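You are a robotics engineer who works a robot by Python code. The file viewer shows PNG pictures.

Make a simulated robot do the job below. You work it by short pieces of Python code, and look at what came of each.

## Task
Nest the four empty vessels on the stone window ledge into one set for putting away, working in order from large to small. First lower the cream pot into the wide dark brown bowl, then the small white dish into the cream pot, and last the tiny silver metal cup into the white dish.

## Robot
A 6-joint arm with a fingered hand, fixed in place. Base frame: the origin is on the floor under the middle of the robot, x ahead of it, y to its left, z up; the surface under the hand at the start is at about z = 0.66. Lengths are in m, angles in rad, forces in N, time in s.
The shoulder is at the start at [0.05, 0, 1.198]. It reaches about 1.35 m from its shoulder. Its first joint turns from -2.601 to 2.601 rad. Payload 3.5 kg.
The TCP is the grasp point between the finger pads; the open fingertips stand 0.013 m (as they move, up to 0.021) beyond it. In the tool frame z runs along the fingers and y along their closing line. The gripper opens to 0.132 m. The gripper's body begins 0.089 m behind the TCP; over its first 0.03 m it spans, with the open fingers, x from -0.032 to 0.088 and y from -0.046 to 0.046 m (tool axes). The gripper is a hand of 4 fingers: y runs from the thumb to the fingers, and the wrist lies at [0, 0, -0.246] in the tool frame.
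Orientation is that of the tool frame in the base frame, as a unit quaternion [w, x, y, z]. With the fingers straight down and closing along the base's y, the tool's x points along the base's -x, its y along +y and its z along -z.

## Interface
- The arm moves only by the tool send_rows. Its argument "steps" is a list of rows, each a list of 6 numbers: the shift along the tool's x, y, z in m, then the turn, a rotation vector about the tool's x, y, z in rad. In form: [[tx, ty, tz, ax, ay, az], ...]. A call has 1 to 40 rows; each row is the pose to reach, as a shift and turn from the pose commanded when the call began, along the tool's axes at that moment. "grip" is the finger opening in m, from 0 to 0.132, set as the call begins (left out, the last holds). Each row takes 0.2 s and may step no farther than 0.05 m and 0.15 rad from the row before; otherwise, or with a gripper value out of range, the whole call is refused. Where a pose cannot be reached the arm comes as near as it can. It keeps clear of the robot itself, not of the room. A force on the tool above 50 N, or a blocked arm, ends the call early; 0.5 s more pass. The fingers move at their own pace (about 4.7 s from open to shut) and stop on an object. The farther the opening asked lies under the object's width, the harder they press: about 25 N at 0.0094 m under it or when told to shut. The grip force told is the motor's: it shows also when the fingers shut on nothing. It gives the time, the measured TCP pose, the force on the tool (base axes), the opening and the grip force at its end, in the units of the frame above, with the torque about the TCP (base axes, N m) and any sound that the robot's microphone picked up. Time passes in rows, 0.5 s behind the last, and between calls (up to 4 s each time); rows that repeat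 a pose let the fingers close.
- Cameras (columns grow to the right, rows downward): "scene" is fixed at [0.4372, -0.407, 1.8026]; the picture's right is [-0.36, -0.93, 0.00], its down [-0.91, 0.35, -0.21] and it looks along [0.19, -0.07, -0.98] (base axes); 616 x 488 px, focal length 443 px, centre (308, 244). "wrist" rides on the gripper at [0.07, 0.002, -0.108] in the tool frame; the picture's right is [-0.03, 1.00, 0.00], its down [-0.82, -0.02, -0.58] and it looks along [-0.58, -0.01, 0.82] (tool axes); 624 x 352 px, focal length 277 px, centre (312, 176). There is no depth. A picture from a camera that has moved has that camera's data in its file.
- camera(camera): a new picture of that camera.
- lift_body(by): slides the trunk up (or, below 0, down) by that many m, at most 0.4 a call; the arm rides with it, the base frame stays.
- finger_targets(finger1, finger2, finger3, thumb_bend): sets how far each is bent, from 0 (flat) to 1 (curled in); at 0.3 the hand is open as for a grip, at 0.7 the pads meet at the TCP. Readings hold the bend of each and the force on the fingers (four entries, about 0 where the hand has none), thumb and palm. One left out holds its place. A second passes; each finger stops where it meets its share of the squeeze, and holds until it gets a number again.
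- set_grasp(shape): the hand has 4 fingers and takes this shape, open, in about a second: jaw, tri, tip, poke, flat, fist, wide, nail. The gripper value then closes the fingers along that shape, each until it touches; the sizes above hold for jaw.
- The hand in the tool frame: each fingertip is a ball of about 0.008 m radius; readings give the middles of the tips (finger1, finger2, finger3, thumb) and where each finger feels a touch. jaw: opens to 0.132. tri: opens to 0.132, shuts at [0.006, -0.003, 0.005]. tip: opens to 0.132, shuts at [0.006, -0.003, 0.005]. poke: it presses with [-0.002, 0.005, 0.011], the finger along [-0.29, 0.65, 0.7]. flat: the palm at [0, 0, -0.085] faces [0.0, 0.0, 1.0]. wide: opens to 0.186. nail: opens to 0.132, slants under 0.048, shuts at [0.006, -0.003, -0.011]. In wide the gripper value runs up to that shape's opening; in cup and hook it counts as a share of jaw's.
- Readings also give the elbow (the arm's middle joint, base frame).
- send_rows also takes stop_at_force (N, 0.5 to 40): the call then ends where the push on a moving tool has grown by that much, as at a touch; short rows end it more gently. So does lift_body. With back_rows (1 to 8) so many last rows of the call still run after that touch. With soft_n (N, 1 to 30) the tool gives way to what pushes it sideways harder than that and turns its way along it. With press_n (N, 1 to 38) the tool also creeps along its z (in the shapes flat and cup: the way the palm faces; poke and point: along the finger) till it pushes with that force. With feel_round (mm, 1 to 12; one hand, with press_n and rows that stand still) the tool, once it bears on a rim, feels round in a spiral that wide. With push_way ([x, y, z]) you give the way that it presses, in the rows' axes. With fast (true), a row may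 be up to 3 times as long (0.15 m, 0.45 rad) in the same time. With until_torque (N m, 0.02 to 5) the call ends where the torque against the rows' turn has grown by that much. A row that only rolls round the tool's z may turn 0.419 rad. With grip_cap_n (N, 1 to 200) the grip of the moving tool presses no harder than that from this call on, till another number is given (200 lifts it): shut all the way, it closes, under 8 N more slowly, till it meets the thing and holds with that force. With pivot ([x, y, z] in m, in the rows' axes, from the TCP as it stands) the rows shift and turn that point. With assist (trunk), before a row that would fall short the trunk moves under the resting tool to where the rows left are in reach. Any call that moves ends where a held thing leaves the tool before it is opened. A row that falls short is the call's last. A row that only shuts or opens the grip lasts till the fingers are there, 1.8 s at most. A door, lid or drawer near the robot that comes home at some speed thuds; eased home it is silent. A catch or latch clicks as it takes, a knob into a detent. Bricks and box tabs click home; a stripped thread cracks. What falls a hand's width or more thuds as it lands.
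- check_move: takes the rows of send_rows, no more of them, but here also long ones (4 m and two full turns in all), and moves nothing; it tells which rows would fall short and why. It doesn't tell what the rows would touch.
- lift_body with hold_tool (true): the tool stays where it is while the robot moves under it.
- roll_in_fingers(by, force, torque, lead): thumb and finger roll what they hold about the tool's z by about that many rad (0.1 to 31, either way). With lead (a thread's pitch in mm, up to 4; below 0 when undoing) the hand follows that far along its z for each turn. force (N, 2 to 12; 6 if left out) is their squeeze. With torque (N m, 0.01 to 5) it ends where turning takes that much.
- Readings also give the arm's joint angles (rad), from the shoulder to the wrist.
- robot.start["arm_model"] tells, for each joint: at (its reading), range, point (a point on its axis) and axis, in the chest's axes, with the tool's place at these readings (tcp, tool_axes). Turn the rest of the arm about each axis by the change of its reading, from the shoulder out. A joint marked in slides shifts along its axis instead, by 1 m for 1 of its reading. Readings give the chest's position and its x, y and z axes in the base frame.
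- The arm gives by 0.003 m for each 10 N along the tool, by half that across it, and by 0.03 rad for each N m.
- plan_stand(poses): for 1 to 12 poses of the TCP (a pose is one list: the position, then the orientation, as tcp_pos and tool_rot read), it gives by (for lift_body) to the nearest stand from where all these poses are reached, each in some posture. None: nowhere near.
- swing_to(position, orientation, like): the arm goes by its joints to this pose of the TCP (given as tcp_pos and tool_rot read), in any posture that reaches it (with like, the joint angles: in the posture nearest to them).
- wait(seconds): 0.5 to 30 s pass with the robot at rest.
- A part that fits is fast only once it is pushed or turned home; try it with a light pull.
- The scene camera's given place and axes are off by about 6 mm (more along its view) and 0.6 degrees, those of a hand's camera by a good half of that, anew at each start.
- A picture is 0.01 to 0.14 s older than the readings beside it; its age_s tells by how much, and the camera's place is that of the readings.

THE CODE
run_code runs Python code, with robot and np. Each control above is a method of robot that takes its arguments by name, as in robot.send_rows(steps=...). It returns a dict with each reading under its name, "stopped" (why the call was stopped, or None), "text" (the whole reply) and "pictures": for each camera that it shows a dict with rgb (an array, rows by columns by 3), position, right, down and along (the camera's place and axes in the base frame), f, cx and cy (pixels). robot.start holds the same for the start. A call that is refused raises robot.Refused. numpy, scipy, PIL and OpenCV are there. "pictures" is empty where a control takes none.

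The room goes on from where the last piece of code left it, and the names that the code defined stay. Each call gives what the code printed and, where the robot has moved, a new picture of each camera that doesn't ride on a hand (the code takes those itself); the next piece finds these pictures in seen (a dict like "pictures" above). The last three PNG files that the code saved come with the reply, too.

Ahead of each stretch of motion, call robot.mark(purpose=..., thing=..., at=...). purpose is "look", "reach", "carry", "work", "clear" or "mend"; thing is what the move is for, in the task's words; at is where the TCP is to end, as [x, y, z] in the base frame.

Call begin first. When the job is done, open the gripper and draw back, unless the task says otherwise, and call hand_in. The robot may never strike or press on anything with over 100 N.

Request:
begin()

```text
The code runs in /workdir/runs/start0.
time: 0.0
tcp_pos: [0.6898, -0.681, 0.9522]
tool_rot: [0.0, 0.0, 1.0, 0.0]
wrist_force: [0.9, 0.3, 0.1]
moment: [-0.03, -0.01, -0.02]
grip_width: 0.1317
grasp_force: 0.1
shape: jaw
bend: [0.3, 0.3, 0.3, 0.3]
finger forces: [0.0, 0.0, 0.0, 0.0, 0.1, 0.1]
fingertips: [[0.0174, 0.0734, 0.0047], [-0.0179, 0.0742, 0.0057], [-0.0181, -0.0738, 0.0047], [0.0182, -0.0739, 0.0048]]
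joint angles: [0.817, 0.0, 0.192, 0.262, 0.0, -1.571, -2.388]
elbow: [0.6224, -0.6083, 1.1984]
trunk travel left (down, up): [-0.863, 0.107]
chest position: [0.001, -0.0, 1.1977]
chest axes: [[1.0, 0.0, 0.0], [0.0, 1.0, 0.0], [0.0, 0.0, 1.0]]
at 0 s; pictures: scene
```

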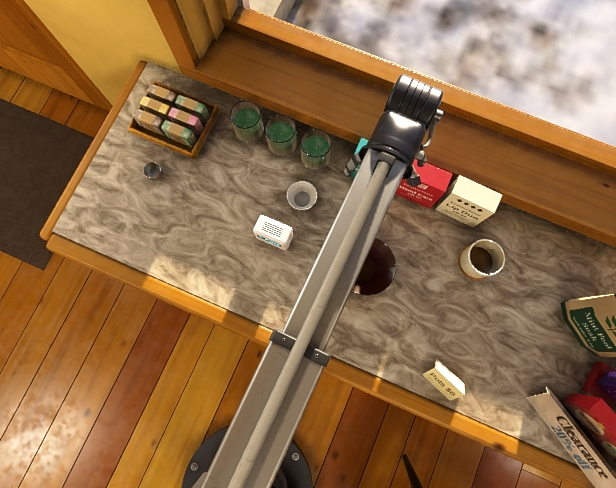

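```python
import numpy as np, cv2
from PIL import Image
print(robot.start.keys())
print(robot.start['arm_model'])
s=robot.camera(camera='scene'); w=robot.camera(camera='wrist')
S=s['pictures']['scene']; W=w['pictures']['wrist']
for P in (S,W): print({k:v for k,v in P.items() if k!='rgb'})
Image.fromarray(S['rgb']).resize((1848,1464),Image.LANCZOS).save('s.png')
Image.fromarray(W['rgb']).resize((1872,1056),Image.LANCZOS).save('w.png')
```

```text
dict_keys(['stopped', 'text', 'time', 'tcp_pos', 'tool_rot', 'wrist_force', 'moment', 'grip_width', 'grasp_force', 'shape', 'bend', 'finger forces', 'fingertips', 'joint angles', 'elbow', 'trunk travel left (down, up)', 'chest position', 'chest axes', 'pictures', 'arm_model'])
{'at': [0.81612, 0.0, 0.19181, 0.2625, -0.00017, -1.5708, -2.38674], 'range': [[-2.56563, 2.56563], [0.0, 0.0], [0.0, 0.31416], [0.0, 0.31416], [-2.86234, 2.86234], [-2.00713, 2.00713], [-3.00197, 3.00197]], 'point': [[0.05, 0.0, -0.11], [0.05, 0.0, 0.0], [0.428, -0.4019, 0.0], [0.6215, -0.6077, 0.0], [0.6215, -0.6077, 0.0], [0.69, -0.6805, 0.0], [0.69, -0.6805, -0.065]], 'axis': [[0.0, 0.0, -1.0], [0.0, 0.0, 0.0], [0.6851, -0.7285, 0.0], [0.6851, -0.7285, 0.0], [0.6851, -0.7285, 0.0], [-0.7284, -0.6851, 0.0001], [-0.0001, 0.0, -1.0]], 'slides': [False, False, True, True, False, False, False], 'tcp': [0.69, -0.6805, -0.2463], 'tool_axes': [[-1.0, 0.0001, 0.0001], [0.0001, 1.0, 0.0], [-0.0001, 0.0, -1.0]]}
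{'position': array([ 0.4372, -0.407 ,  1.8026]), 'right': array([-0.3551, -0.9348,  0.    ]), 'down': array([-0.9146,  0.3474, -0.2068]), 'along': array([ 0.1933, -0.0734, -0.9784]), 'f': 442.7, 'cx': 308.0, 'cy': 244.0, 'age_s': 0.101}
{'position': array([ 0.6206, -0.6783,  1.0594]), 'right': array([0.0258, 0.9997, 0.0012]), 'down': array([ 0.8165, -0.0217,  0.5769]), 'along': array([ 0.5767, -0.0139, -0.8168]), 'f': 277.3, 'cx': 312.0, 'cy': 176.0, 'age_s': 0.046}
at 0 s; pictures: s.png, w.png
```

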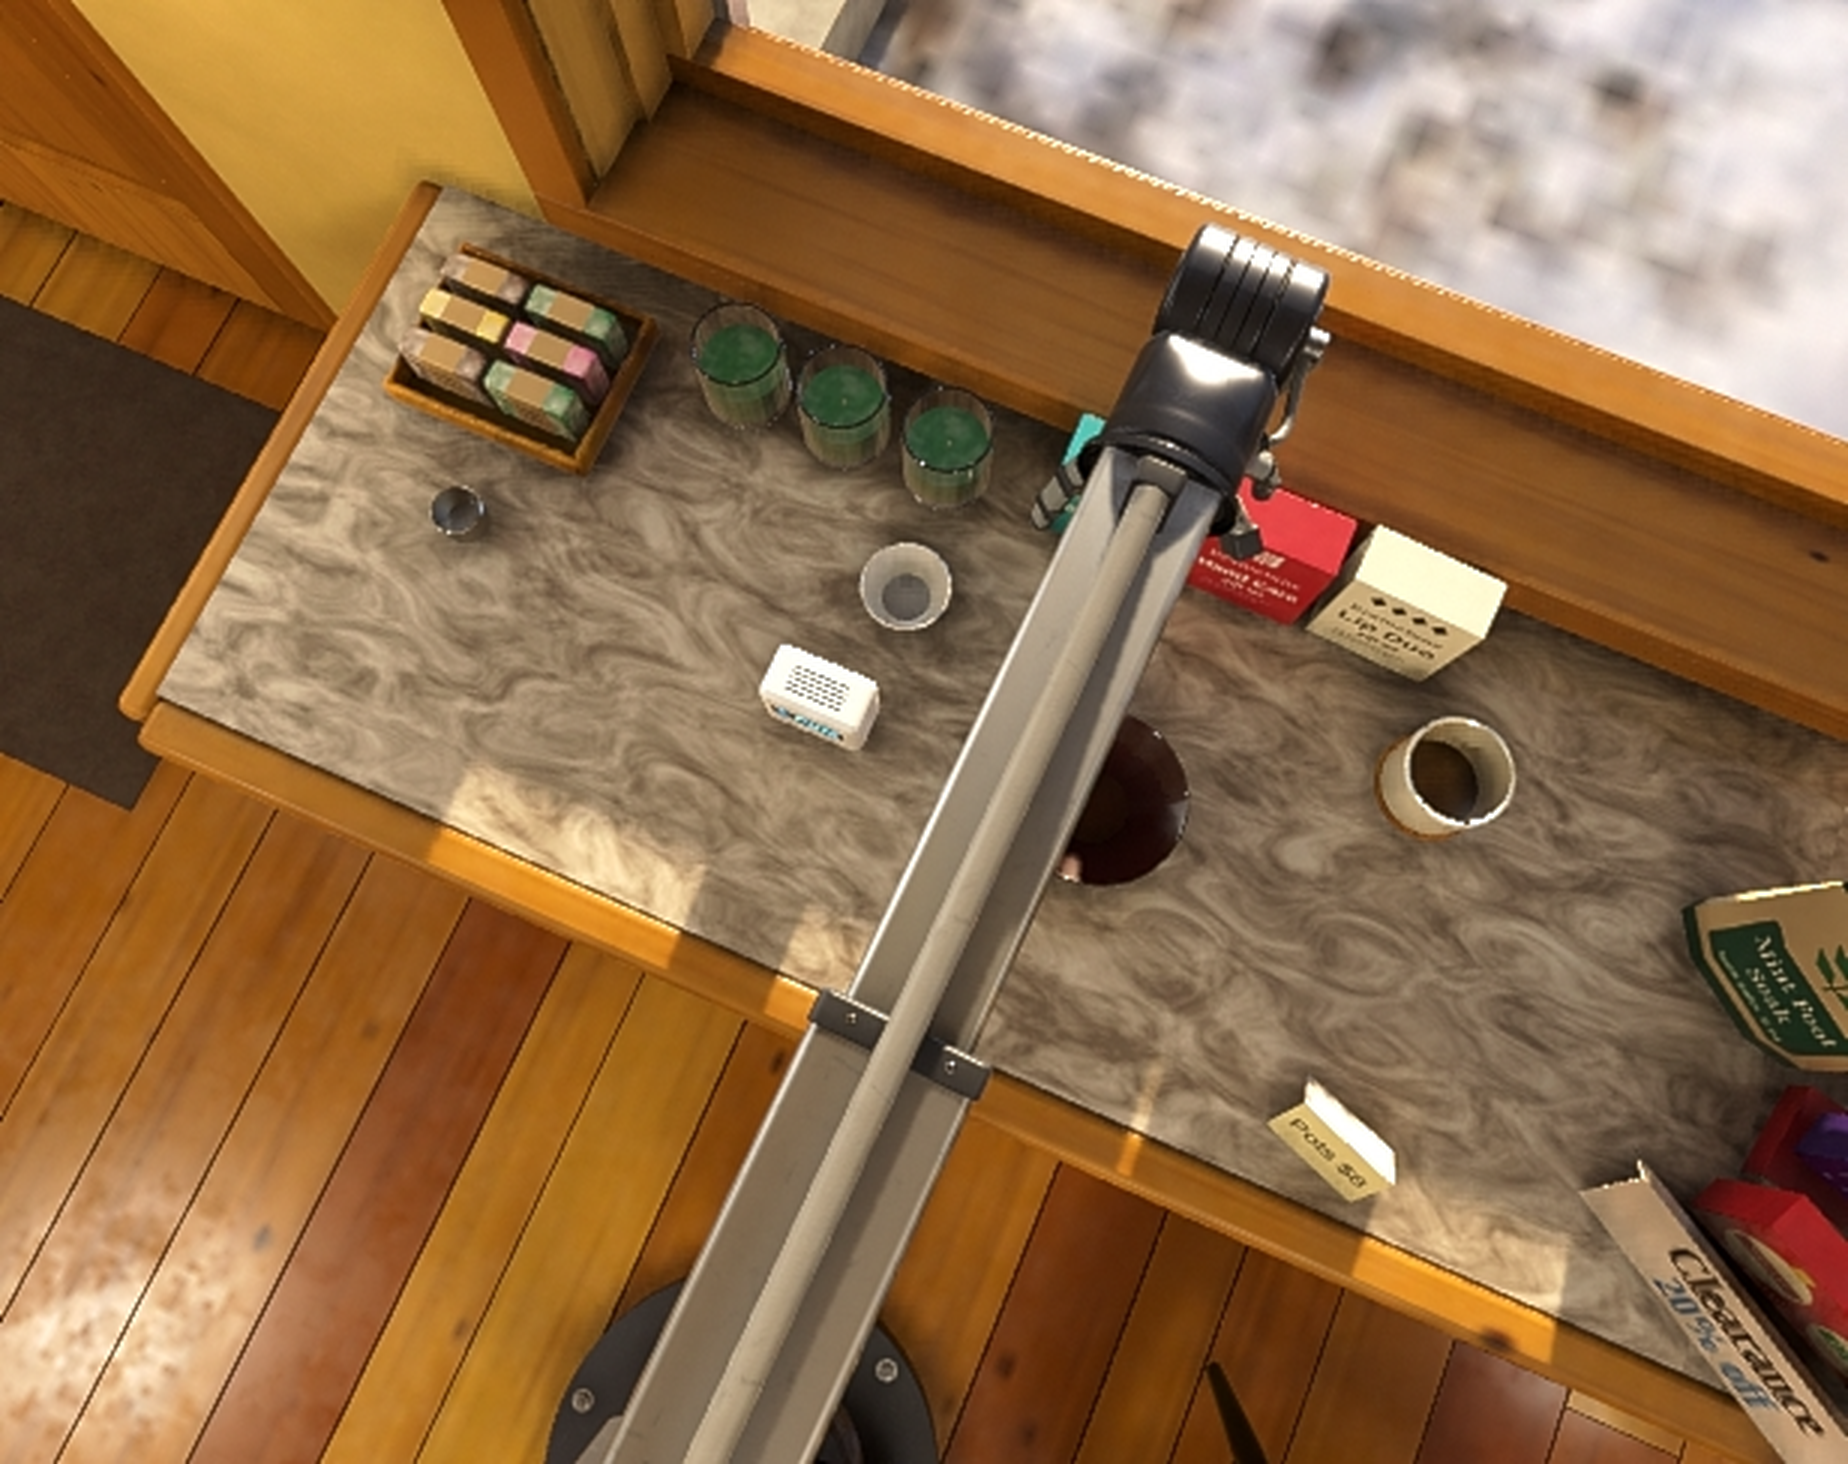

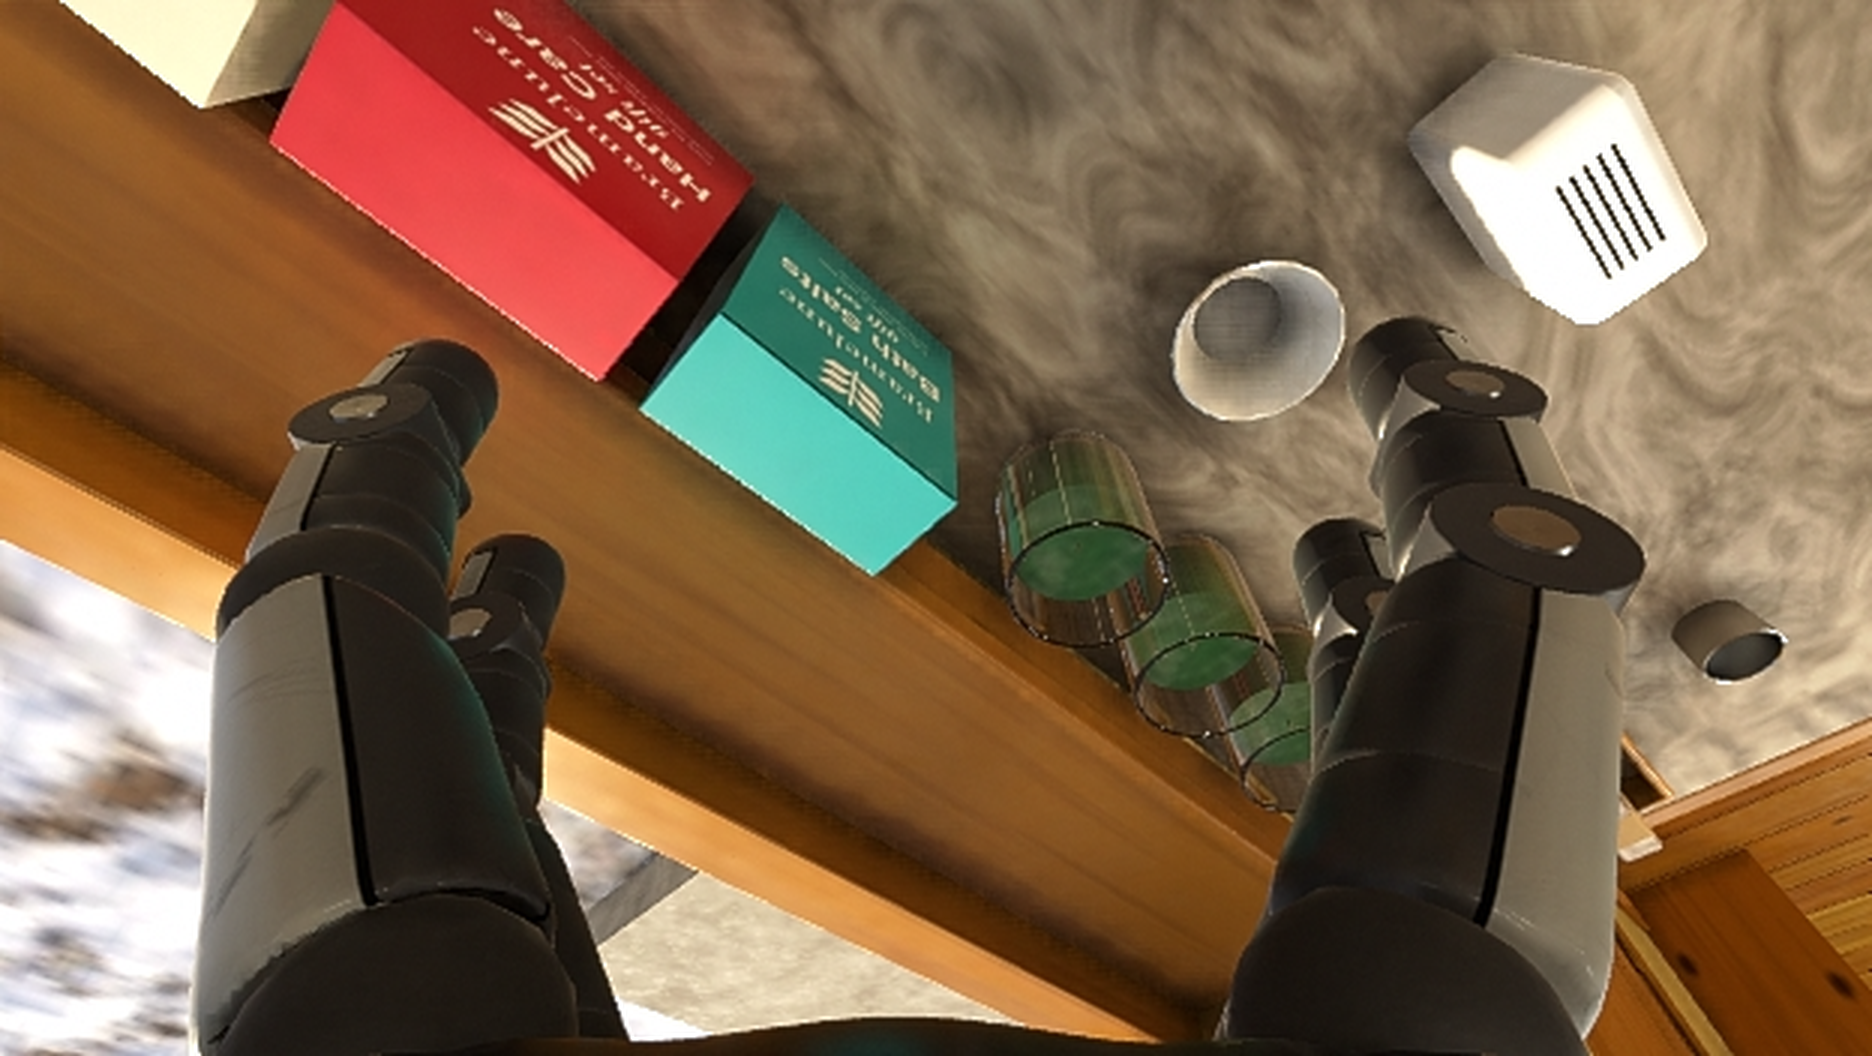

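```python
from scipy.spatial.transform import Rotation as Rot
from scipy.optimize import least_squares
from PIL import ImageDraw
def ray(P,u,v):
    d=np.array(P['along'])+np.array(P['right'])*(u-P['cx'])/P['f']+np.array(P['down'])*(v-P['cy'])/P['f']
    return np.array(P['position']),d/np.linalg.norm(d)
def onz(P,u,v,z):
    o,d=ray(P,u,v); return o+d*(z-o[2])/d[2]
def proj(P,X):
    X=np.atleast_2d(X)-np.array(P['position'])
    z=X@np.array(P['along'])
    return np.stack([P['cx']+P['f']*(X@np.array(P['right']))/z,P['cy']+P['f']*(X@np.array(P['down']))/z],1)
def tri(obs):
    A=np.zeros((3,3));b=np.zeros(3)
    for P,u,v in obs:
        o,d=ray(P,u,v);M=np.eye(3)-np.outer(d,d);A+=M;b+=M@o
    X=np.linalg.solve(A,b)
    return X,[np.round(proj(P,X)[0]-[u,v],1) for P,u,v in obs]
def avgpic(cam,n=6):
    ps=[robot.camera(camera=cam)['pictures'][cam] for _ in range(n)]
    P=dict(ps[-1]);P['rgb']=np.mean([p['rgb'].astype(float) for p in ps],0).round().astype(np.uint8);return P
def crop(P,u,v,r,k=None,gam=1.0,circles=(),grid=True,size=720):
    k=k or size//(2*r)
    u0=int(u-r);v0=int(v-r)
    im=Image.fromarray((255*(P['rgb']/255.)**gam).astype(np.uint8)).crop((u0,v0,u0+2*r,v0+2*r)).resize((2*r*k,2*r*k),Image.BICUBIC)
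    d=ImageDraw.Draw(im)
    if grid:
        st=10 if r<60 else 20
        for x in range((u0//st+1)*st,u0+2*r,st): d.line([((x-u0)*k,0),((x-u0)*k,8)],fill='yellow');d.text(((x-u0)*k+2,8),str(x),fill='yellow')
        for y in range((v0//st+1)*st,v0+2*r,st): d.line([(0,(y-v0)*k),(8,(y-v0)*k)],fill='yellow');d.text((10,(y-v0)*k-5),str(y),fill='yellow')
    for (x,y,z,R) in circles:
        t=np.linspace(0,2*np.pi,48,endpoint=False)
        for q in proj(P,np.stack([x+R*np.cos(t),y+R*np.sin(t),z+0*t],1)):
            a=(q[0]-u0)*k;b=(q[1]-v0)*k;d.ellipse([a-1.5,b-1.5,a+1.5,b+1.5],fill='red')
    return im
def sheet(ims,name,cols=2):
    w=max(i.size[0] for i in ims);h=max(i.size[1] for i in ims);rows=(len(ims)+cols-1)//cols
    o=Image.new('RGB',(w*cols,h*rows))
    for n,i in enumerate(ims):o.paste(i,((n%cols)*w,(n//cols)*h))
    o.save(name)
S0=avgpic('scene');W0=avgpic('wrist')
sheet([crop(S0,482,259,30),crop(S0,370,266,36,gam=.6),crop(S0,302,195,24),crop(S0,153,170,18)],'a.png')
sheet([crop(W0,419,113,40),crop(W0,576,213,30)],'b.png')
print(tri([(S0,302,195.3),(W0,419.5,113.5)]), tri([(S0,152.5,170),(W0,581,218.5)]))
for p in [(486,257),(477,262),(368,266),(302,195),(152,170)]: print(p,onz(S0,*p,.66),onz(S0,*p,.72))
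```

```text
(array([ 0.78812728, -0.52348331,  0.67183956]), [array([0.1, 0.9]), array([-0.5,  1.7])]) (array([ 1.0036487 , -0.1722077 ,  0.67289481]), [array([ 0., -1.]), array([ 0.9, -1.2])])
(486, 257) [ 0.46466562 -0.91658373  0.66      ] [ 0.46322335 -0.88982457  0.72      ]
(477, 262) [ 0.46099883 -0.88882993  0.66      ] [ 0.45974911 -0.86352817  0.72      ]
(368, 266) [ 0.55244674 -0.61829546  0.66      ] [ 0.54639492 -0.60719995  0.72      ]
(302, 195) [ 0.79515661 -0.52560219  0.66      ] [ 0.77635966 -0.51937417  0.72      ]
(152, 170) [ 1.00776897 -0.16737728  0.66      ] [ 0.97780735 -0.17996031  0.72      ]
at 0 s; pictures: a.png, b.png
```

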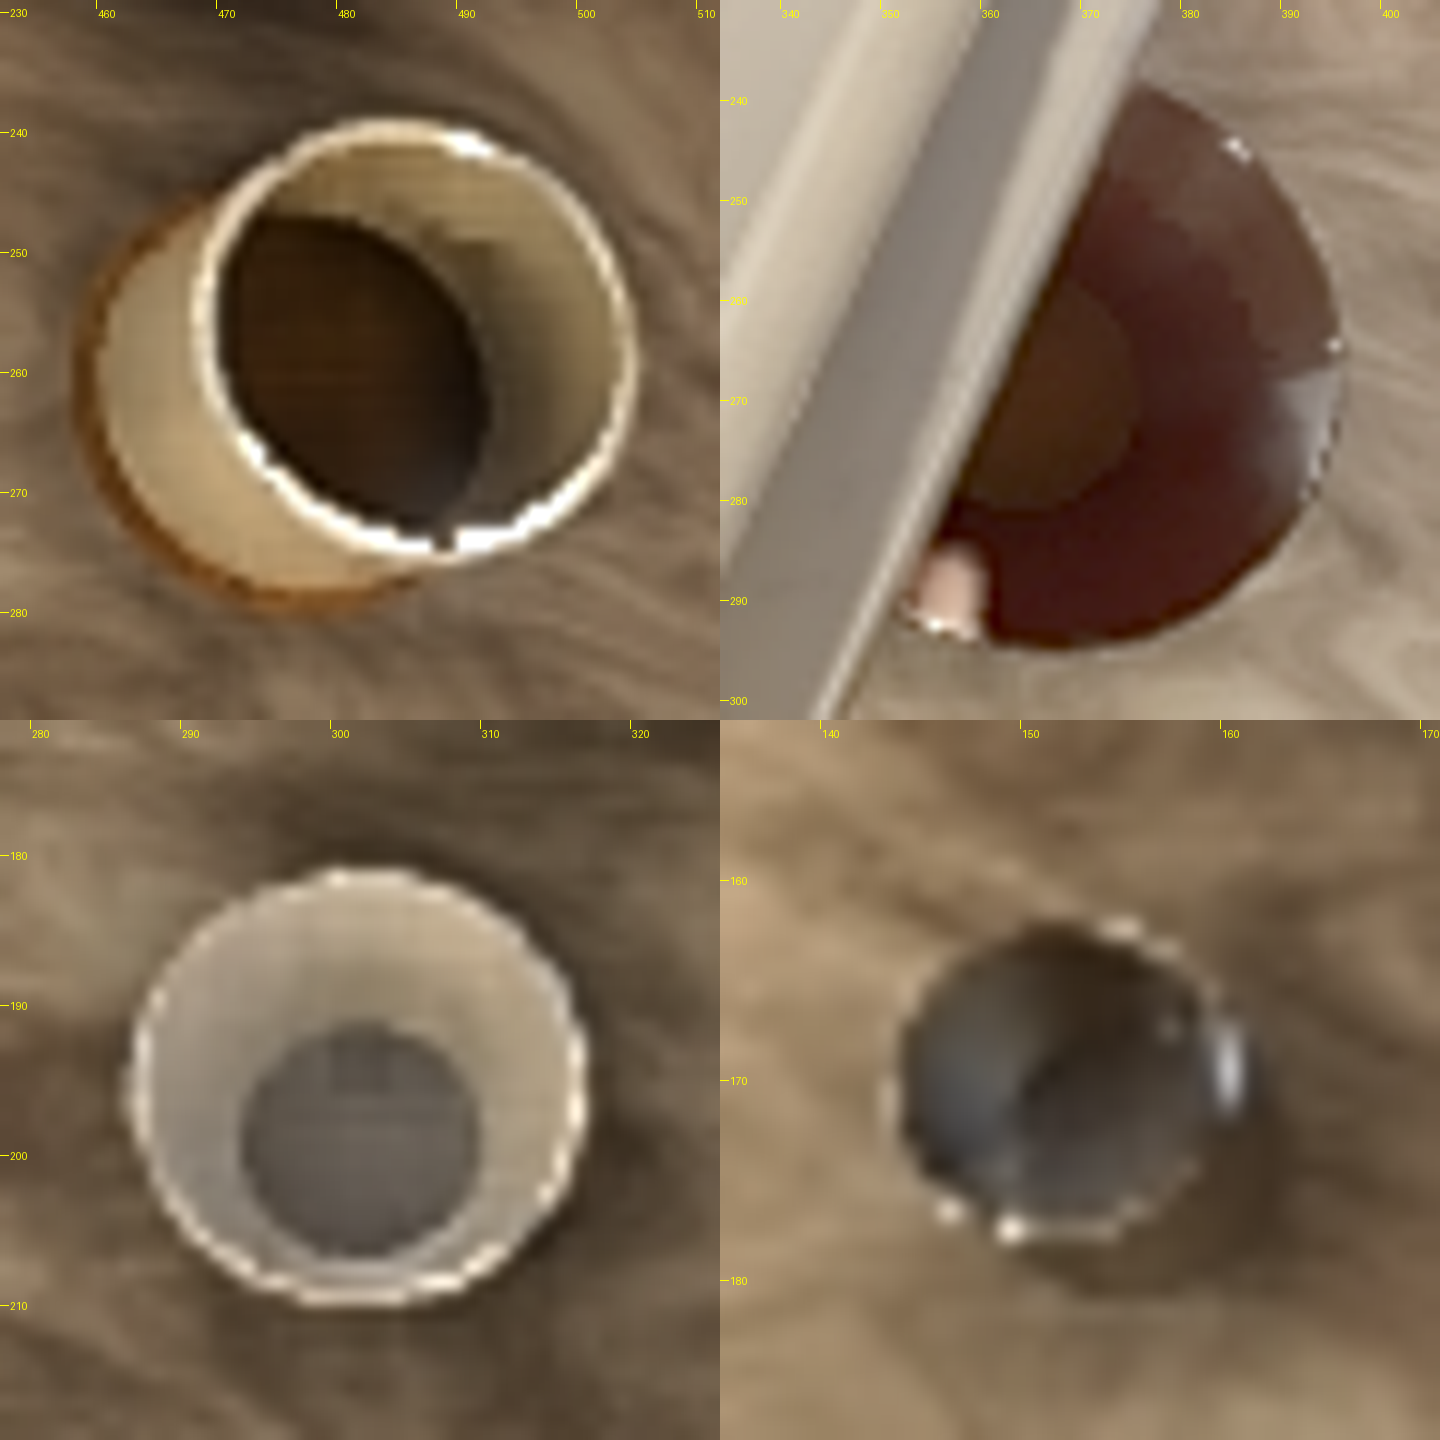

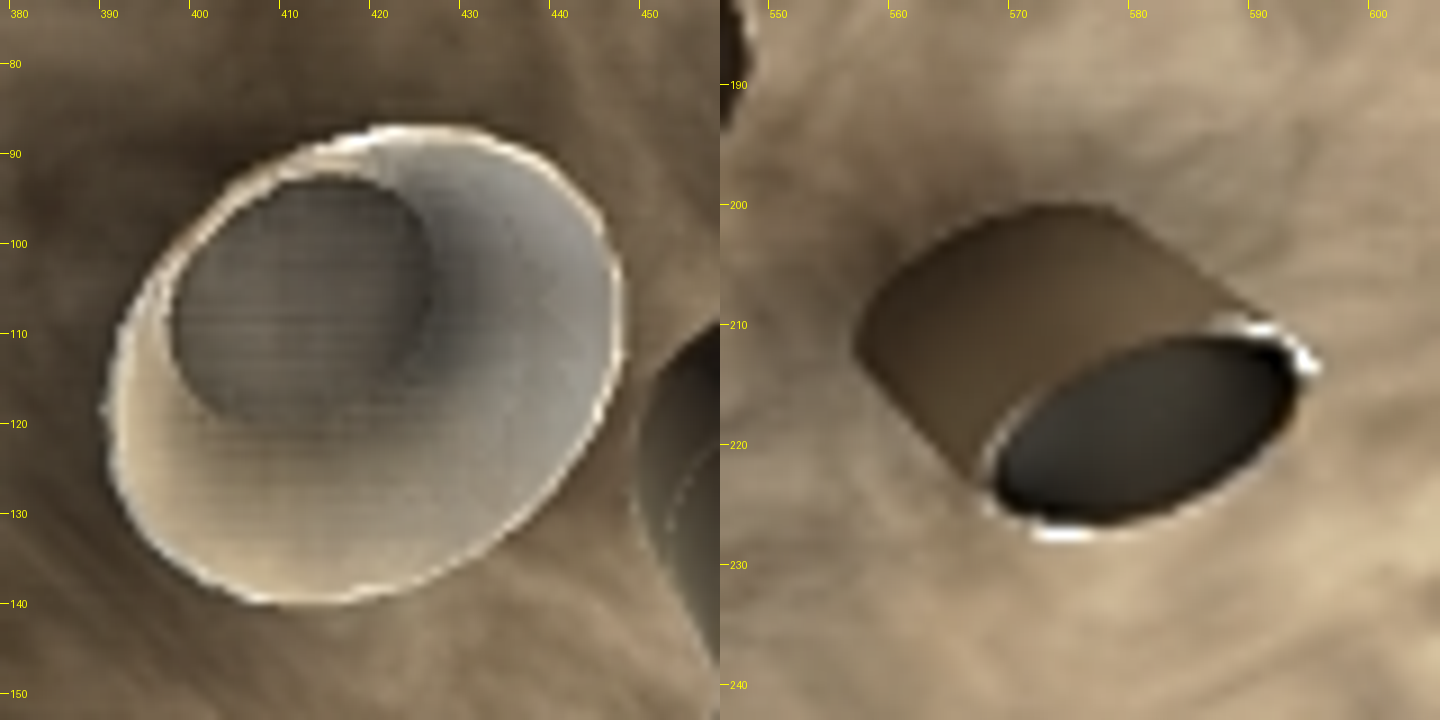

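```python
def ortho(P,z,x0,x1,y0,y1,res=0.001):
    xs=np.arange(x1,x0,-res);ys=np.arange(y1,y0,-res)
    X,Y=np.meshgrid(xs,ys,indexing='ij')
    q=proj(P,np.stack([X.ravel(),Y.ravel(),np.full(X.size,z)],1))-0.5
    return cv2.remap(P['rgb'],q[:,0].reshape(X.shape).astype(np.float32),q[:,1].reshape(X.shape).astype(np.float32),cv2.INTER_CUBIC)
a=ortho(S0,.66,.3,1.15,-1.05,-.05);b=ortho(W0,.66,.3,1.15,-1.05,-.05)
sheet([Image.fromarray(a),Image.fromarray(b)],'a.png')
def g(i): 
    i=cv2.cvtColor(i,cv2.COLOR_RGB2GRAY).astype(np.float32);return cv2.GaussianBlur(i,(0,0),1.5)-cv2.GaussianBlur(i,(0,0),12)
ga,gb=g(a),g(b)
for r in range(60,500,40):
  for c in range(340,960,40):
    t=gb[r-20:r+20,c-20:c+20]
    if b[r-20:r+20,c-20:c+20].max(2).min()<30: continue
    s=ga[r-50:r+50,c-50:c+50]
    m=cv2.matchTemplate(s,t,cv2.TM_CCOEFF_NORMED);_,mx,_,l=cv2.minMaxLoc(m)
    if mx>.8: print(round(1.15-r*.001,3),round(-.05-c*.001,3),round(mx,2),l[1]-30,l[0]-30)
```

```text
1.09 -0.59 0.95 22 -6
1.09 -0.63 0.83 28 -9
1.09 -0.71 0.82 -20 -30
1.09 -0.75 0.82 29 -30
1.09 -0.83 0.82 -22 -3
1.09 -0.91 0.82 26 -24
1.05 -0.63 0.91 23 -4
1.05 -0.79 0.92 28 -30
1.01 -0.67 0.92 -4 -30
1.01 -0.75 0.83 -24 -30
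1.01 -0.79 0.85 -14 -22
1.01 -0.83 0.89 26 -30
1.01 -0.91 0.81 -10 25
0.97 -0.71 0.89 -5 -30
0.97 -0.79 0.82 -20 -27
0.93 -0.83 0.8 22 30
0.89 -0.51 0.95 -5 -13
0.89 -0.87 0.81 -5 4
0.85 -0.51 0.91 2 7
0.85 -0.55 0.83 1 5
0.85 -0.91 0.81 24 -21
0.81 -0.51 0.89 2 5
0.81 -0.55 0.92 1 5
0.81 -0.59 0.8 -4 -3
0.81 -0.63 0.98 -7 -10
0.77 -0.39 0.89 -3 27
0.77 -0.51 0.88 -4 3
0.77 -0.63 0.89 -8 -11
0.73 -0.43 0.88 -28 1
0.73 -0.55 0.9 0 -8
0.73 -0.59 0.88 -6 -10
0.73 -0.91 0.92 -3 -30
0.73 -0.95 0.92 3 -23
0.69 -0.51 0.96 -3 -8
0.69 -0.55 0.87 -7 -13
0.69 -0.79 0.84 -10 -4
at 0 s; pictures: a.png
```

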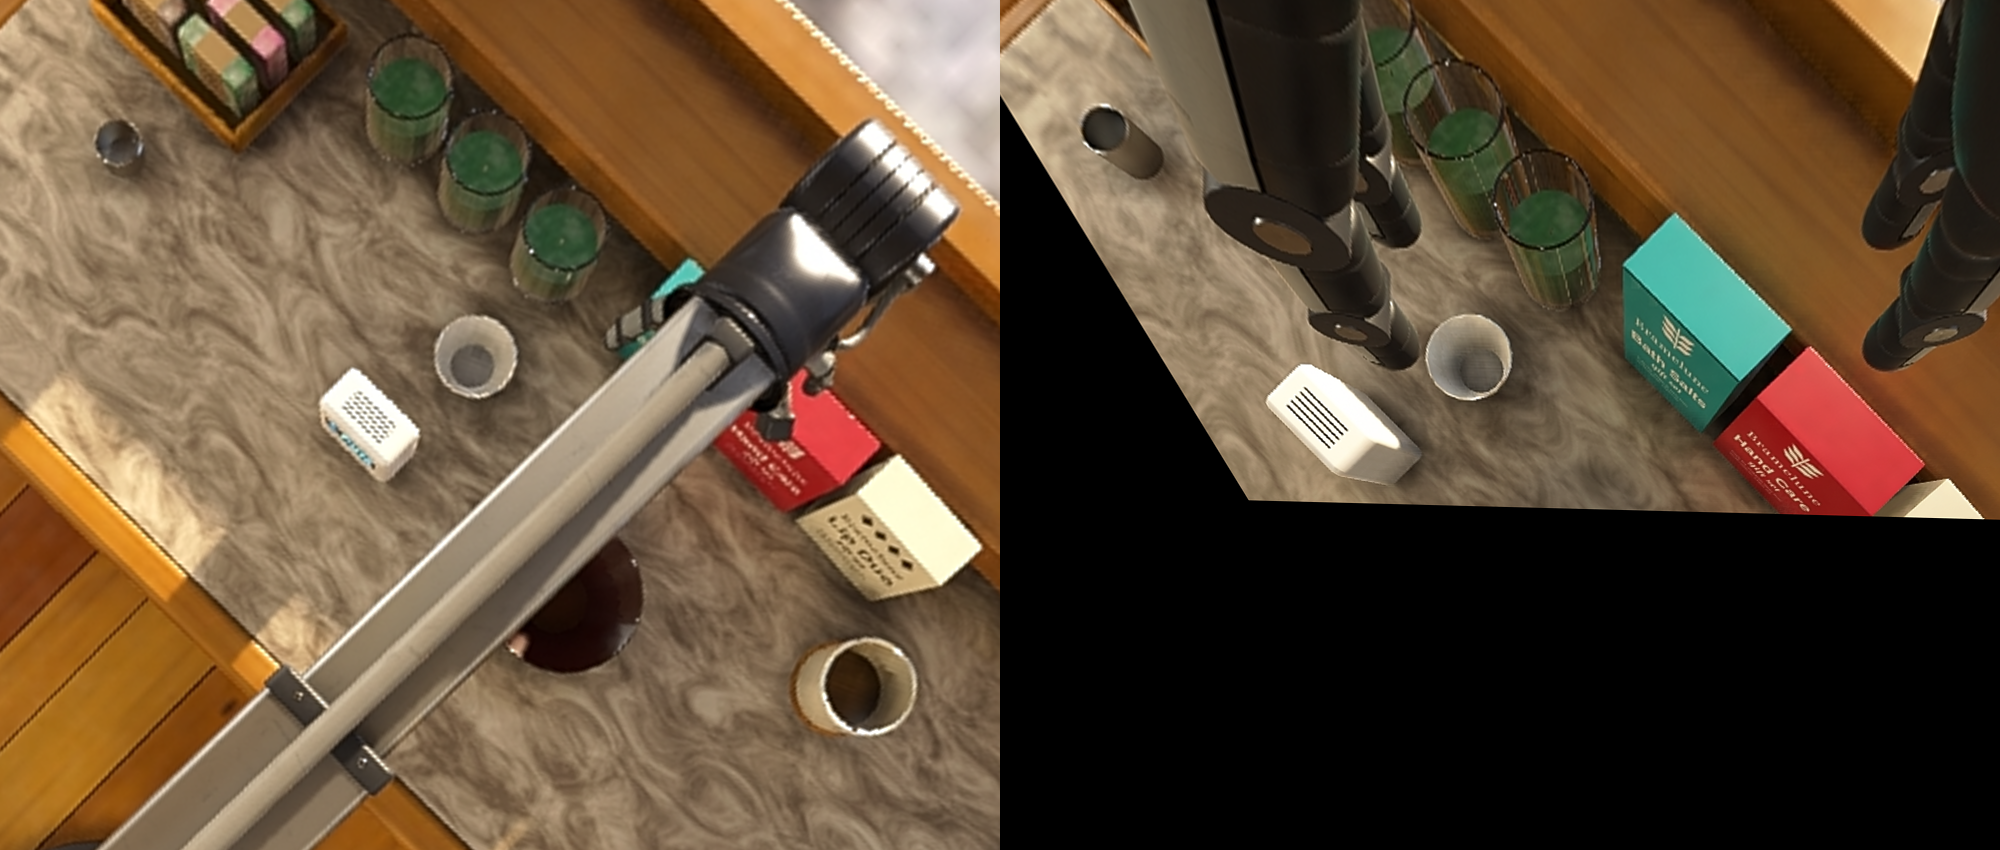

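```python
def Rq(q): return Rot.from_quat([q[1],q[2],q[3],q[0]]).as_matrix()
W0['tcp']=np.array(robot.start['tcp_pos']);W0['R']=Rq(robot.start['tool_rot'])
def matches(A,B,z,x0=.2,x1=1.2,y0=-1.15,y1=0.0,thr=.8,sr=14,step=25,h=18,show=None):
    a=ortho(A,z,x0,x1,y0,y1);b=ortho(B,z,x0,x1,y0,y1);ga,gb=g(a),g(b);out=[]
    def stone(i):
        f=cv2.GaussianBlur(i,(0,0),1).astype(float)+1
        return (f[...,0]/f[...,1]>1.02)&(f[...,0]/f[...,1]<1.45)&(f[...,1]/f[...,2]>1.08)&(f[...,1]/f[...,2]<1.55)&(f[...,0]>62)&(f[...,0]<225)
    ma,mb=stone(a),stone(b)
    for r in range(h+sr,a.shape[0]-h-sr,step):
      for c in range(h+sr,a.shape[1]-h-sr,step):
        if mb[r-h-4:r+h+4,c-h-4:c+h+4].mean()<.99 or ma[r-h-4:r+h+4,c-h-4:c+h+4].mean()<.99: continue
        m=cv2.matchTemplate(ga[r-h-sr:r+h+sr,c-h-sr:c+h+sr],gb[r-h:r+h,c-h:c+h],cv2.TM_CCOEFF_NORMED);_,mx,_,l=cv2.minMaxLoc(m)
        if mx<thr or min(l)==0 or max(l)==2*sr: continue
        j,i=l
        di=.5*(m[i-1,j]-m[i+1,j])/(m[i-1,j]-2*mx+m[i+1,j]);dj=.5*(m[i,j-1]-m[i,j+1])/(m[i,j-1]-2*mx+m[i,j+1])
        Xb=np.array([x1-r*.001,y1-c*.001,z]);Xa=Xb-np.array([i+di-sr,j+dj-sr,0])*.001
        out.append((proj(A,Xa)[0],proj(B,Xb)[0],Xa,Xb,mx))
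    return out
M=matches(S0,W0,.635,thr=.75)
for m in M:
    X,e=tri([(S0,*m[0]),(W0,*m[1])]);print(X.round(3),e,round(m[4],2))
print('teal top',tri([(S0,361.5,137.7),(W0,319,166.5)]),tri([(S0,361.5,137.7),(W0,291,192)]))
print('red top',tri([(S0,452.5,173.5),(W0,90,47)]))
print('cream top',tri([(S0,459.5,175),(W0,67,36)]))
print('clock top',tri([(S0,272.5,229.7),(W0,537,70)]))
```

```text
[ 1.131 -0.115  0.641] [array([ 0.1, -1.5]), array([ 1.2, -1.5])] 0.92
[ 1.105 -0.093  0.643] [array([ 0.1, -1.3]), array([ 1. , -1.4])] 0.97
[ 1.107 -0.115  0.641] [array([ 0.1, -1.3]), array([ 1. , -1.3])] 0.95
[ 1.08  -0.068  0.643] [array([ 0. , -1.4]), array([ 1.2, -1.6])] 0.97
[ 1.08  -0.093  0.643] [array([ 0. , -1.3]), array([ 1.1, -1.5])] 0.93
[ 1.055 -0.069  0.643] [array([-0. , -1.4]), array([ 1.1, -1.5])] 0.81
[ 0.959 -0.143  0.643] [array([-0.1, -0.9]), array([ 0.7, -1.1])] 0.95
[ 0.959 -0.167  0.643] [array([-0.1, -0.9]), array([ 0.7, -1.2])] 0.94
[ 0.959 -0.191  0.643] [array([-0. , -0.8]), array([ 0.7, -1.1])] 0.96
[ 0.935 -0.167  0.643] [array([-0.1, -0.8]), array([ 0.6, -1. ])] 0.98
[ 0.935 -0.191  0.643] [array([-0. , -0.6]), array([ 0.5, -0.8])] 0.96
[ 0.935 -0.215  0.642] [array([-0. , -0.6]), array([ 0.5, -0.8])] 0.88
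[ 0.91  -0.168  0.644] [array([-0.1, -0.7]), array([ 0.6, -1. ])] 0.94
[ 0.91  -0.192  0.643] [array([-0.1, -0.6]), array([ 0.5, -0.8])] 0.98
[ 0.911 -0.215  0.643] [array([-0.1, -0.5]), array([ 0.5, -0.8])] 0.96
[ 0.911 -0.24   0.642] [array([-0.1, -0.6]), array([ 0.5, -0.9])] 0.83
[ 0.918 -0.481  0.634] [array([ 0. , -0.2]), array([ 0.2, -0.3])] 0.87
[ 0.886 -0.192  0.644] [array([-0.1, -0.6]), array([ 0.5, -0.9])] 0.96
[ 0.886 -0.216  0.643] [array([-0.1, -0.5]), array([ 0.5, -0.8])] 0.97
[ 0.886 -0.241  0.643] [array([-0.1, -0.4]), array([ 0.4, -0.7])] 0.98
[ 0.888 -0.263  0.641] [array([-0. , -0.3]), array([ 0.3, -0.5])] 0.94
[ 0.892 -0.457  0.636] [array([-0. , -0.1]), array([ 0.1, -0.1])] 0.89
[ 0.892 -0.482  0.636] [array([-0. , -0.1]), array([ 0.1, -0.1])] 0.98
[ 0.893 -0.507  0.635] [array([-0. , -0.1]), array([ 0.1, -0.2])] 0.97
[ 0.893 -0.532  0.634] [array([-0., -0.]), array([ 0.1, -0.1])] 0.96
[ 0.863 -0.192  0.643] [array([-0. , -0.2]), array([ 0.2, -0.3])] 0.85
[ 0.861 -0.217  0.644] [array([-0.1, -0.5]), array([ 0.4, -0.8])] 0.97
[ 0.862 -0.241  0.643] [array([-0.1, -0.4]), array([ 0.3, -0.6])] 0.99
[ 0.862 -0.265  0.643] [array([-0.1, -0.3]), array([ 0.3, -0.5])] 0.98
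[ 0.863 -0.289  0.643] [array([-0.1, -0.3]), array([ 0.3, -0.6])] 0.97
[ 0.862 -0.315  0.644] [array([-0. , -0.4]), array([ 0.3, -0.6])] 0.81
[ 0.867 -0.458  0.636] [array([-0.,  0.]), array([ 0., -0.])] 0.91
[ 0.867 -0.483  0.637] [array([-0., -0.]), array([ 0. , -0.1])] 0.82
[ 0.866 -0.508  0.638] [array([-0., -0.]), array([ 0., -0.])] 0.82
[ 0.867 -0.532  0.636] [array([-0. ,  0.1]), array([-0. ,  0.1])] 0.92
[ 0.837 -0.218  0.645] [array([-0.1, -0.4]), array([ 0.3, -0.6])] 0.97
[ 0.837 -0.242  0.644] [array([-0.1, -0.3]), array([ 0.3, -0.6])] 0.99
[ 0.838 -0.266  0.644] [array([-0.1, -0.3]), array([ 0.3, -0.5])] 0.99
[ 0.839 -0.289  0.643] [array([-0. , -0.1]), array([ 0.1, -0.1])] 0.98
[ 0.838 -0.314  0.643] [array([-0. , -0.2]), array([ 0.2, -0.3])] 0.94
[ 0.813 -0.242  0.644] [array([-0.1, -0.2]), array([ 0.2, -0.4])] 0.98
[ 0.813 -0.266  0.644] [array([-0.1, -0.2]), array([ 0.2, -0.4])] 0.99
[ 0.814 -0.29   0.644] [array([-0. , -0.1]), array([ 0.1, -0.2])] 0.99
[ 0.814 -0.314  0.643] [array([0. , 0.1]), array([-0. ,  0.1])] 0.95
[ 0.806 -0.517  0.66 ] [array([-0. , -0.3]), array([ 0.2, -0.5])] 0.87
[ 0.812 -0.586  0.652] [array([-0. ,  0.5]), array([-0.3,  0.8])] 0.8
[ 0.822 -0.606  0.629] [array([-0. ,  0.4]), array([-0.2,  0.6])] 0.94
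[ 0.825 -0.631  0.622] [array([-0. ,  0.4]), array([-0.2,  0.5])] 0.97
[ 0.789 -0.241  0.644] [array([-0.1, -0.2]), array([ 0.2, -0.4])] 0.95
[ 0.789 -0.267  0.645] [array([-0. , -0.1]), array([ 0.1, -0.2])] 0.98
[ 0.789 -0.29   0.644] [array([-0.,  0.]), array([0., 0.])] 0.85
[ 0.796 -0.607  0.631] [array([0. , 0.5]), array([-0.2,  0.8])] 0.95
[ 0.799 -0.631  0.624] [array([0. , 0.5]), array([-0.2,  0.8])] 0.98
[ 0.764 -0.267  0.645] [array([-0., -0.]), array([ 0.1, -0.1])] 0.97
[ 0.772 -0.606  0.63 ] [array([0.1, 0.6]), array([-0.2,  1.1])] 0.92
[ 0.74  -0.268  0.646] [array([-0. , -0.1]), array([ 0.1, -0.2])] 0.81
[ 0.745 -0.582  0.635] [array([0.2, 0.8]), array([-0.2,  1.6])] 0.94
[ 0.716 -0.292  0.646] [array([0.1, 0.2]), array([-0.1,  0.4])] 0.95
[ 0.719 -0.509  0.64 ] [array([0.3, 0.8]), array([-0.2,  1.8])] 0.98
[ 0.719 -0.533  0.64 ] [array([0.3, 0.9]), array([-0.1,  1.8])] 0.99
[ 0.721 -0.557  0.635] [array([0.4, 0.9]), array([-0.1,  2. ])] 0.9
[ 0.691 -0.293  0.647] [array([0., 0.]), array([0. , 0.1])] 0.76
[ 0.69  -0.318  0.647] [array([-0.1, -0.2]), array([ 0.1, -0.4])] 0.86
[ 0.694 -0.509  0.642] [array([0.4, 0.8]), array([-0.1,  1.8])] 0.99
[ 0.695 -0.533  0.64 ] [array([0.4, 0.9]), array([-0. ,  2.2])] 0.97
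teal top (array([ 0.82400191, -0.68722017,  0.78307206]), [array([-3.,  9.]), array([-10.2,  15. ])]) (array([ 0.85102229, -0.71009699,  0.7669995 ]), [array([ 0.6, -0.7]), array([ 1.5, -1. ])])
red top (array([ 0.66296056, -0.85330038,  0.82605194]), [array([0.1, 2. ]), array([-0.1,  6.3])])
cream top (array([ 0.65435503, -0.86706017,  0.82597323]), [array([0. , 1.8]), array([-0.2,  5.7])])
clock top (array([ 0.71446507, -0.41768277,  0.72445357]), [array([0.2, 0.6]), array([-0.4,  1.4])])
at 0 s; pictures: none, as the robot has not moved
```

```python
last=robot.start
Rcmd=Rq([0,0,1,0])
def Ryaw(a): return Rot.from_euler('z',a).as_matrix()@Rq([0,0,1,0])
def show(r):
    print({k:r.get(k) for k in ['stopped','time','tcp_pos','tool_rot','wrist_force','moment','grip_width','grasp_force','bend','finger forces','fingertips']})
    for k in r:
        if k not in robot.start: print(k,r[k])
def path_rows(pts,R1=None,v=0.15,blend=0.04,nmin=3,hold=0):
    p0=np.array(last['tcp_pos']);P=[p0]+[np.array(p,float) for p in pts]
    C=[P[0]]
    for i in range(1,len(P)-1):
        a,b,c=P[i-1],P[i],P[i+1];la=np.linalg.norm(b-a);lc=np.linalg.norm(c-b)
        s=b+(a-b)/la*min(blend,la*(1 if i==1 else .5));e=b+(c-b)/lc*min(blend,lc*(1 if i==len(P)-2 else .5))
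        for t in np.linspace(0,1,12): C.append((1-t)**2*s+2*t*(1-t)*b+t*t*e)
    C.append(P[-1]);C=np.array(C);L=np.r_[0,np.cumsum(np.linalg.norm(np.diff(C,axis=0),axis=1)+1e-9)]
    R1=Rcmd if R1 is None else R1
    rv=Rot.from_matrix(Rcmd.T@R1).as_rotvec()
    n=int(max(nmin,np.ceil(L[-1]/(v*.2)),np.ceil(np.linalg.norm(rv)/.09)))
    rows=[]
    for k in range(1,n+1):
        t=k/n;s=t*t*(3-2*t)
        p=np.array([np.interp(s*L[-1],L,C[:,j]) for j in range(3)])
        rows.append([float(x) for x in np.r_[Rcmd.T@(p-p0),rv*s]])
    return rows+[rows[-1]]*hold,R1
def go(pts,R1=None,v=.15,blend=.04,nmin=3,hold=0,**kw):
    global last,Rcmd
    rows,R1=path_rows(pts,R1,v,blend,nmin,hold)
    last=robot.send_rows(steps=rows,**kw);Rcmd=R1;show(last);return last
def wpic(n=5):
    P=avgpic('wrist',n);P['tcp']=np.array(last['tcp_pos']);P['R']=Rq(last['tool_rot']);P['tips']=np.array(last['fingertips']);return P
def big(P,name,k=3,gam=1.): Image.fromarray((255*(P['rgb']/255.)**gam).astype(np.uint8)).resize((P['rgb'].shape[1]*k,P['rgb'].shape[0]*k),Image.LANCZOS).save(name)
pts=[[.50,-.86,.90],[.463,-.893,.80]]
print(robot.check_move(steps=path_rows(pts,blend=.1)[0])['text'])
robot.mark(purpose='reach',thing='cream pot',at=[.463,-.893,.69])
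go(pts,blend=.1)
W1=wpic();S1=avgpic('scene');big(W1,'w.png');big(S1,'s.png')
```

```text
would fall short: row 2, 3, 4, 5, 6, 7, 8, 9, 10, 11, 12, 13 (row 2: the arm can't take that pose from this posture; short by 0.015 m and 0.0 rad; no clear posture reaches the last pose from here; with assist the robot looks for a place from which the rows are in reach)
fingertips at the last pose, as now bent (base frame): [[0.445, -0.818, 0.794], [0.481, -0.818, 0.794], [0.481, -0.966, 0.794], [0.445, -0.966, 0.794]]
{'stopped': None, 'time': 0.6, 'tcp_pos': [0.6856, -0.6843, 0.9515], 'tool_rot': [0.0, 0.0, 1.0, 0.0], 'wrist_force': [-0.9, -0.6, 0.2], 'moment': [0.0, 0.03, 0.01], 'grip_width': 0.1317, 'grasp_force': 0.1, 'bend': [0.3, 0.3, 0.3, 0.3], 'finger forces': [0.0, 0.1, 0.1, 0.0, 0.0, 0.0], 'fingertips': [[0.0174, 0.0734, 0.0047], [-0.0179, 0.0742, 0.0057], [-0.0181, -0.0738, 0.0047], [0.0182, -0.0739, 0.0048]]}
out of reach, approached as far as the arm can row 2 (row 2: the arm can't take that pose from this posture; short by 0.017 m and 0.0 rad)
joints allow a turn about the tool's z of [5.411, -0.524]
at 1 s; pictures: scene, w.png, s.png
```

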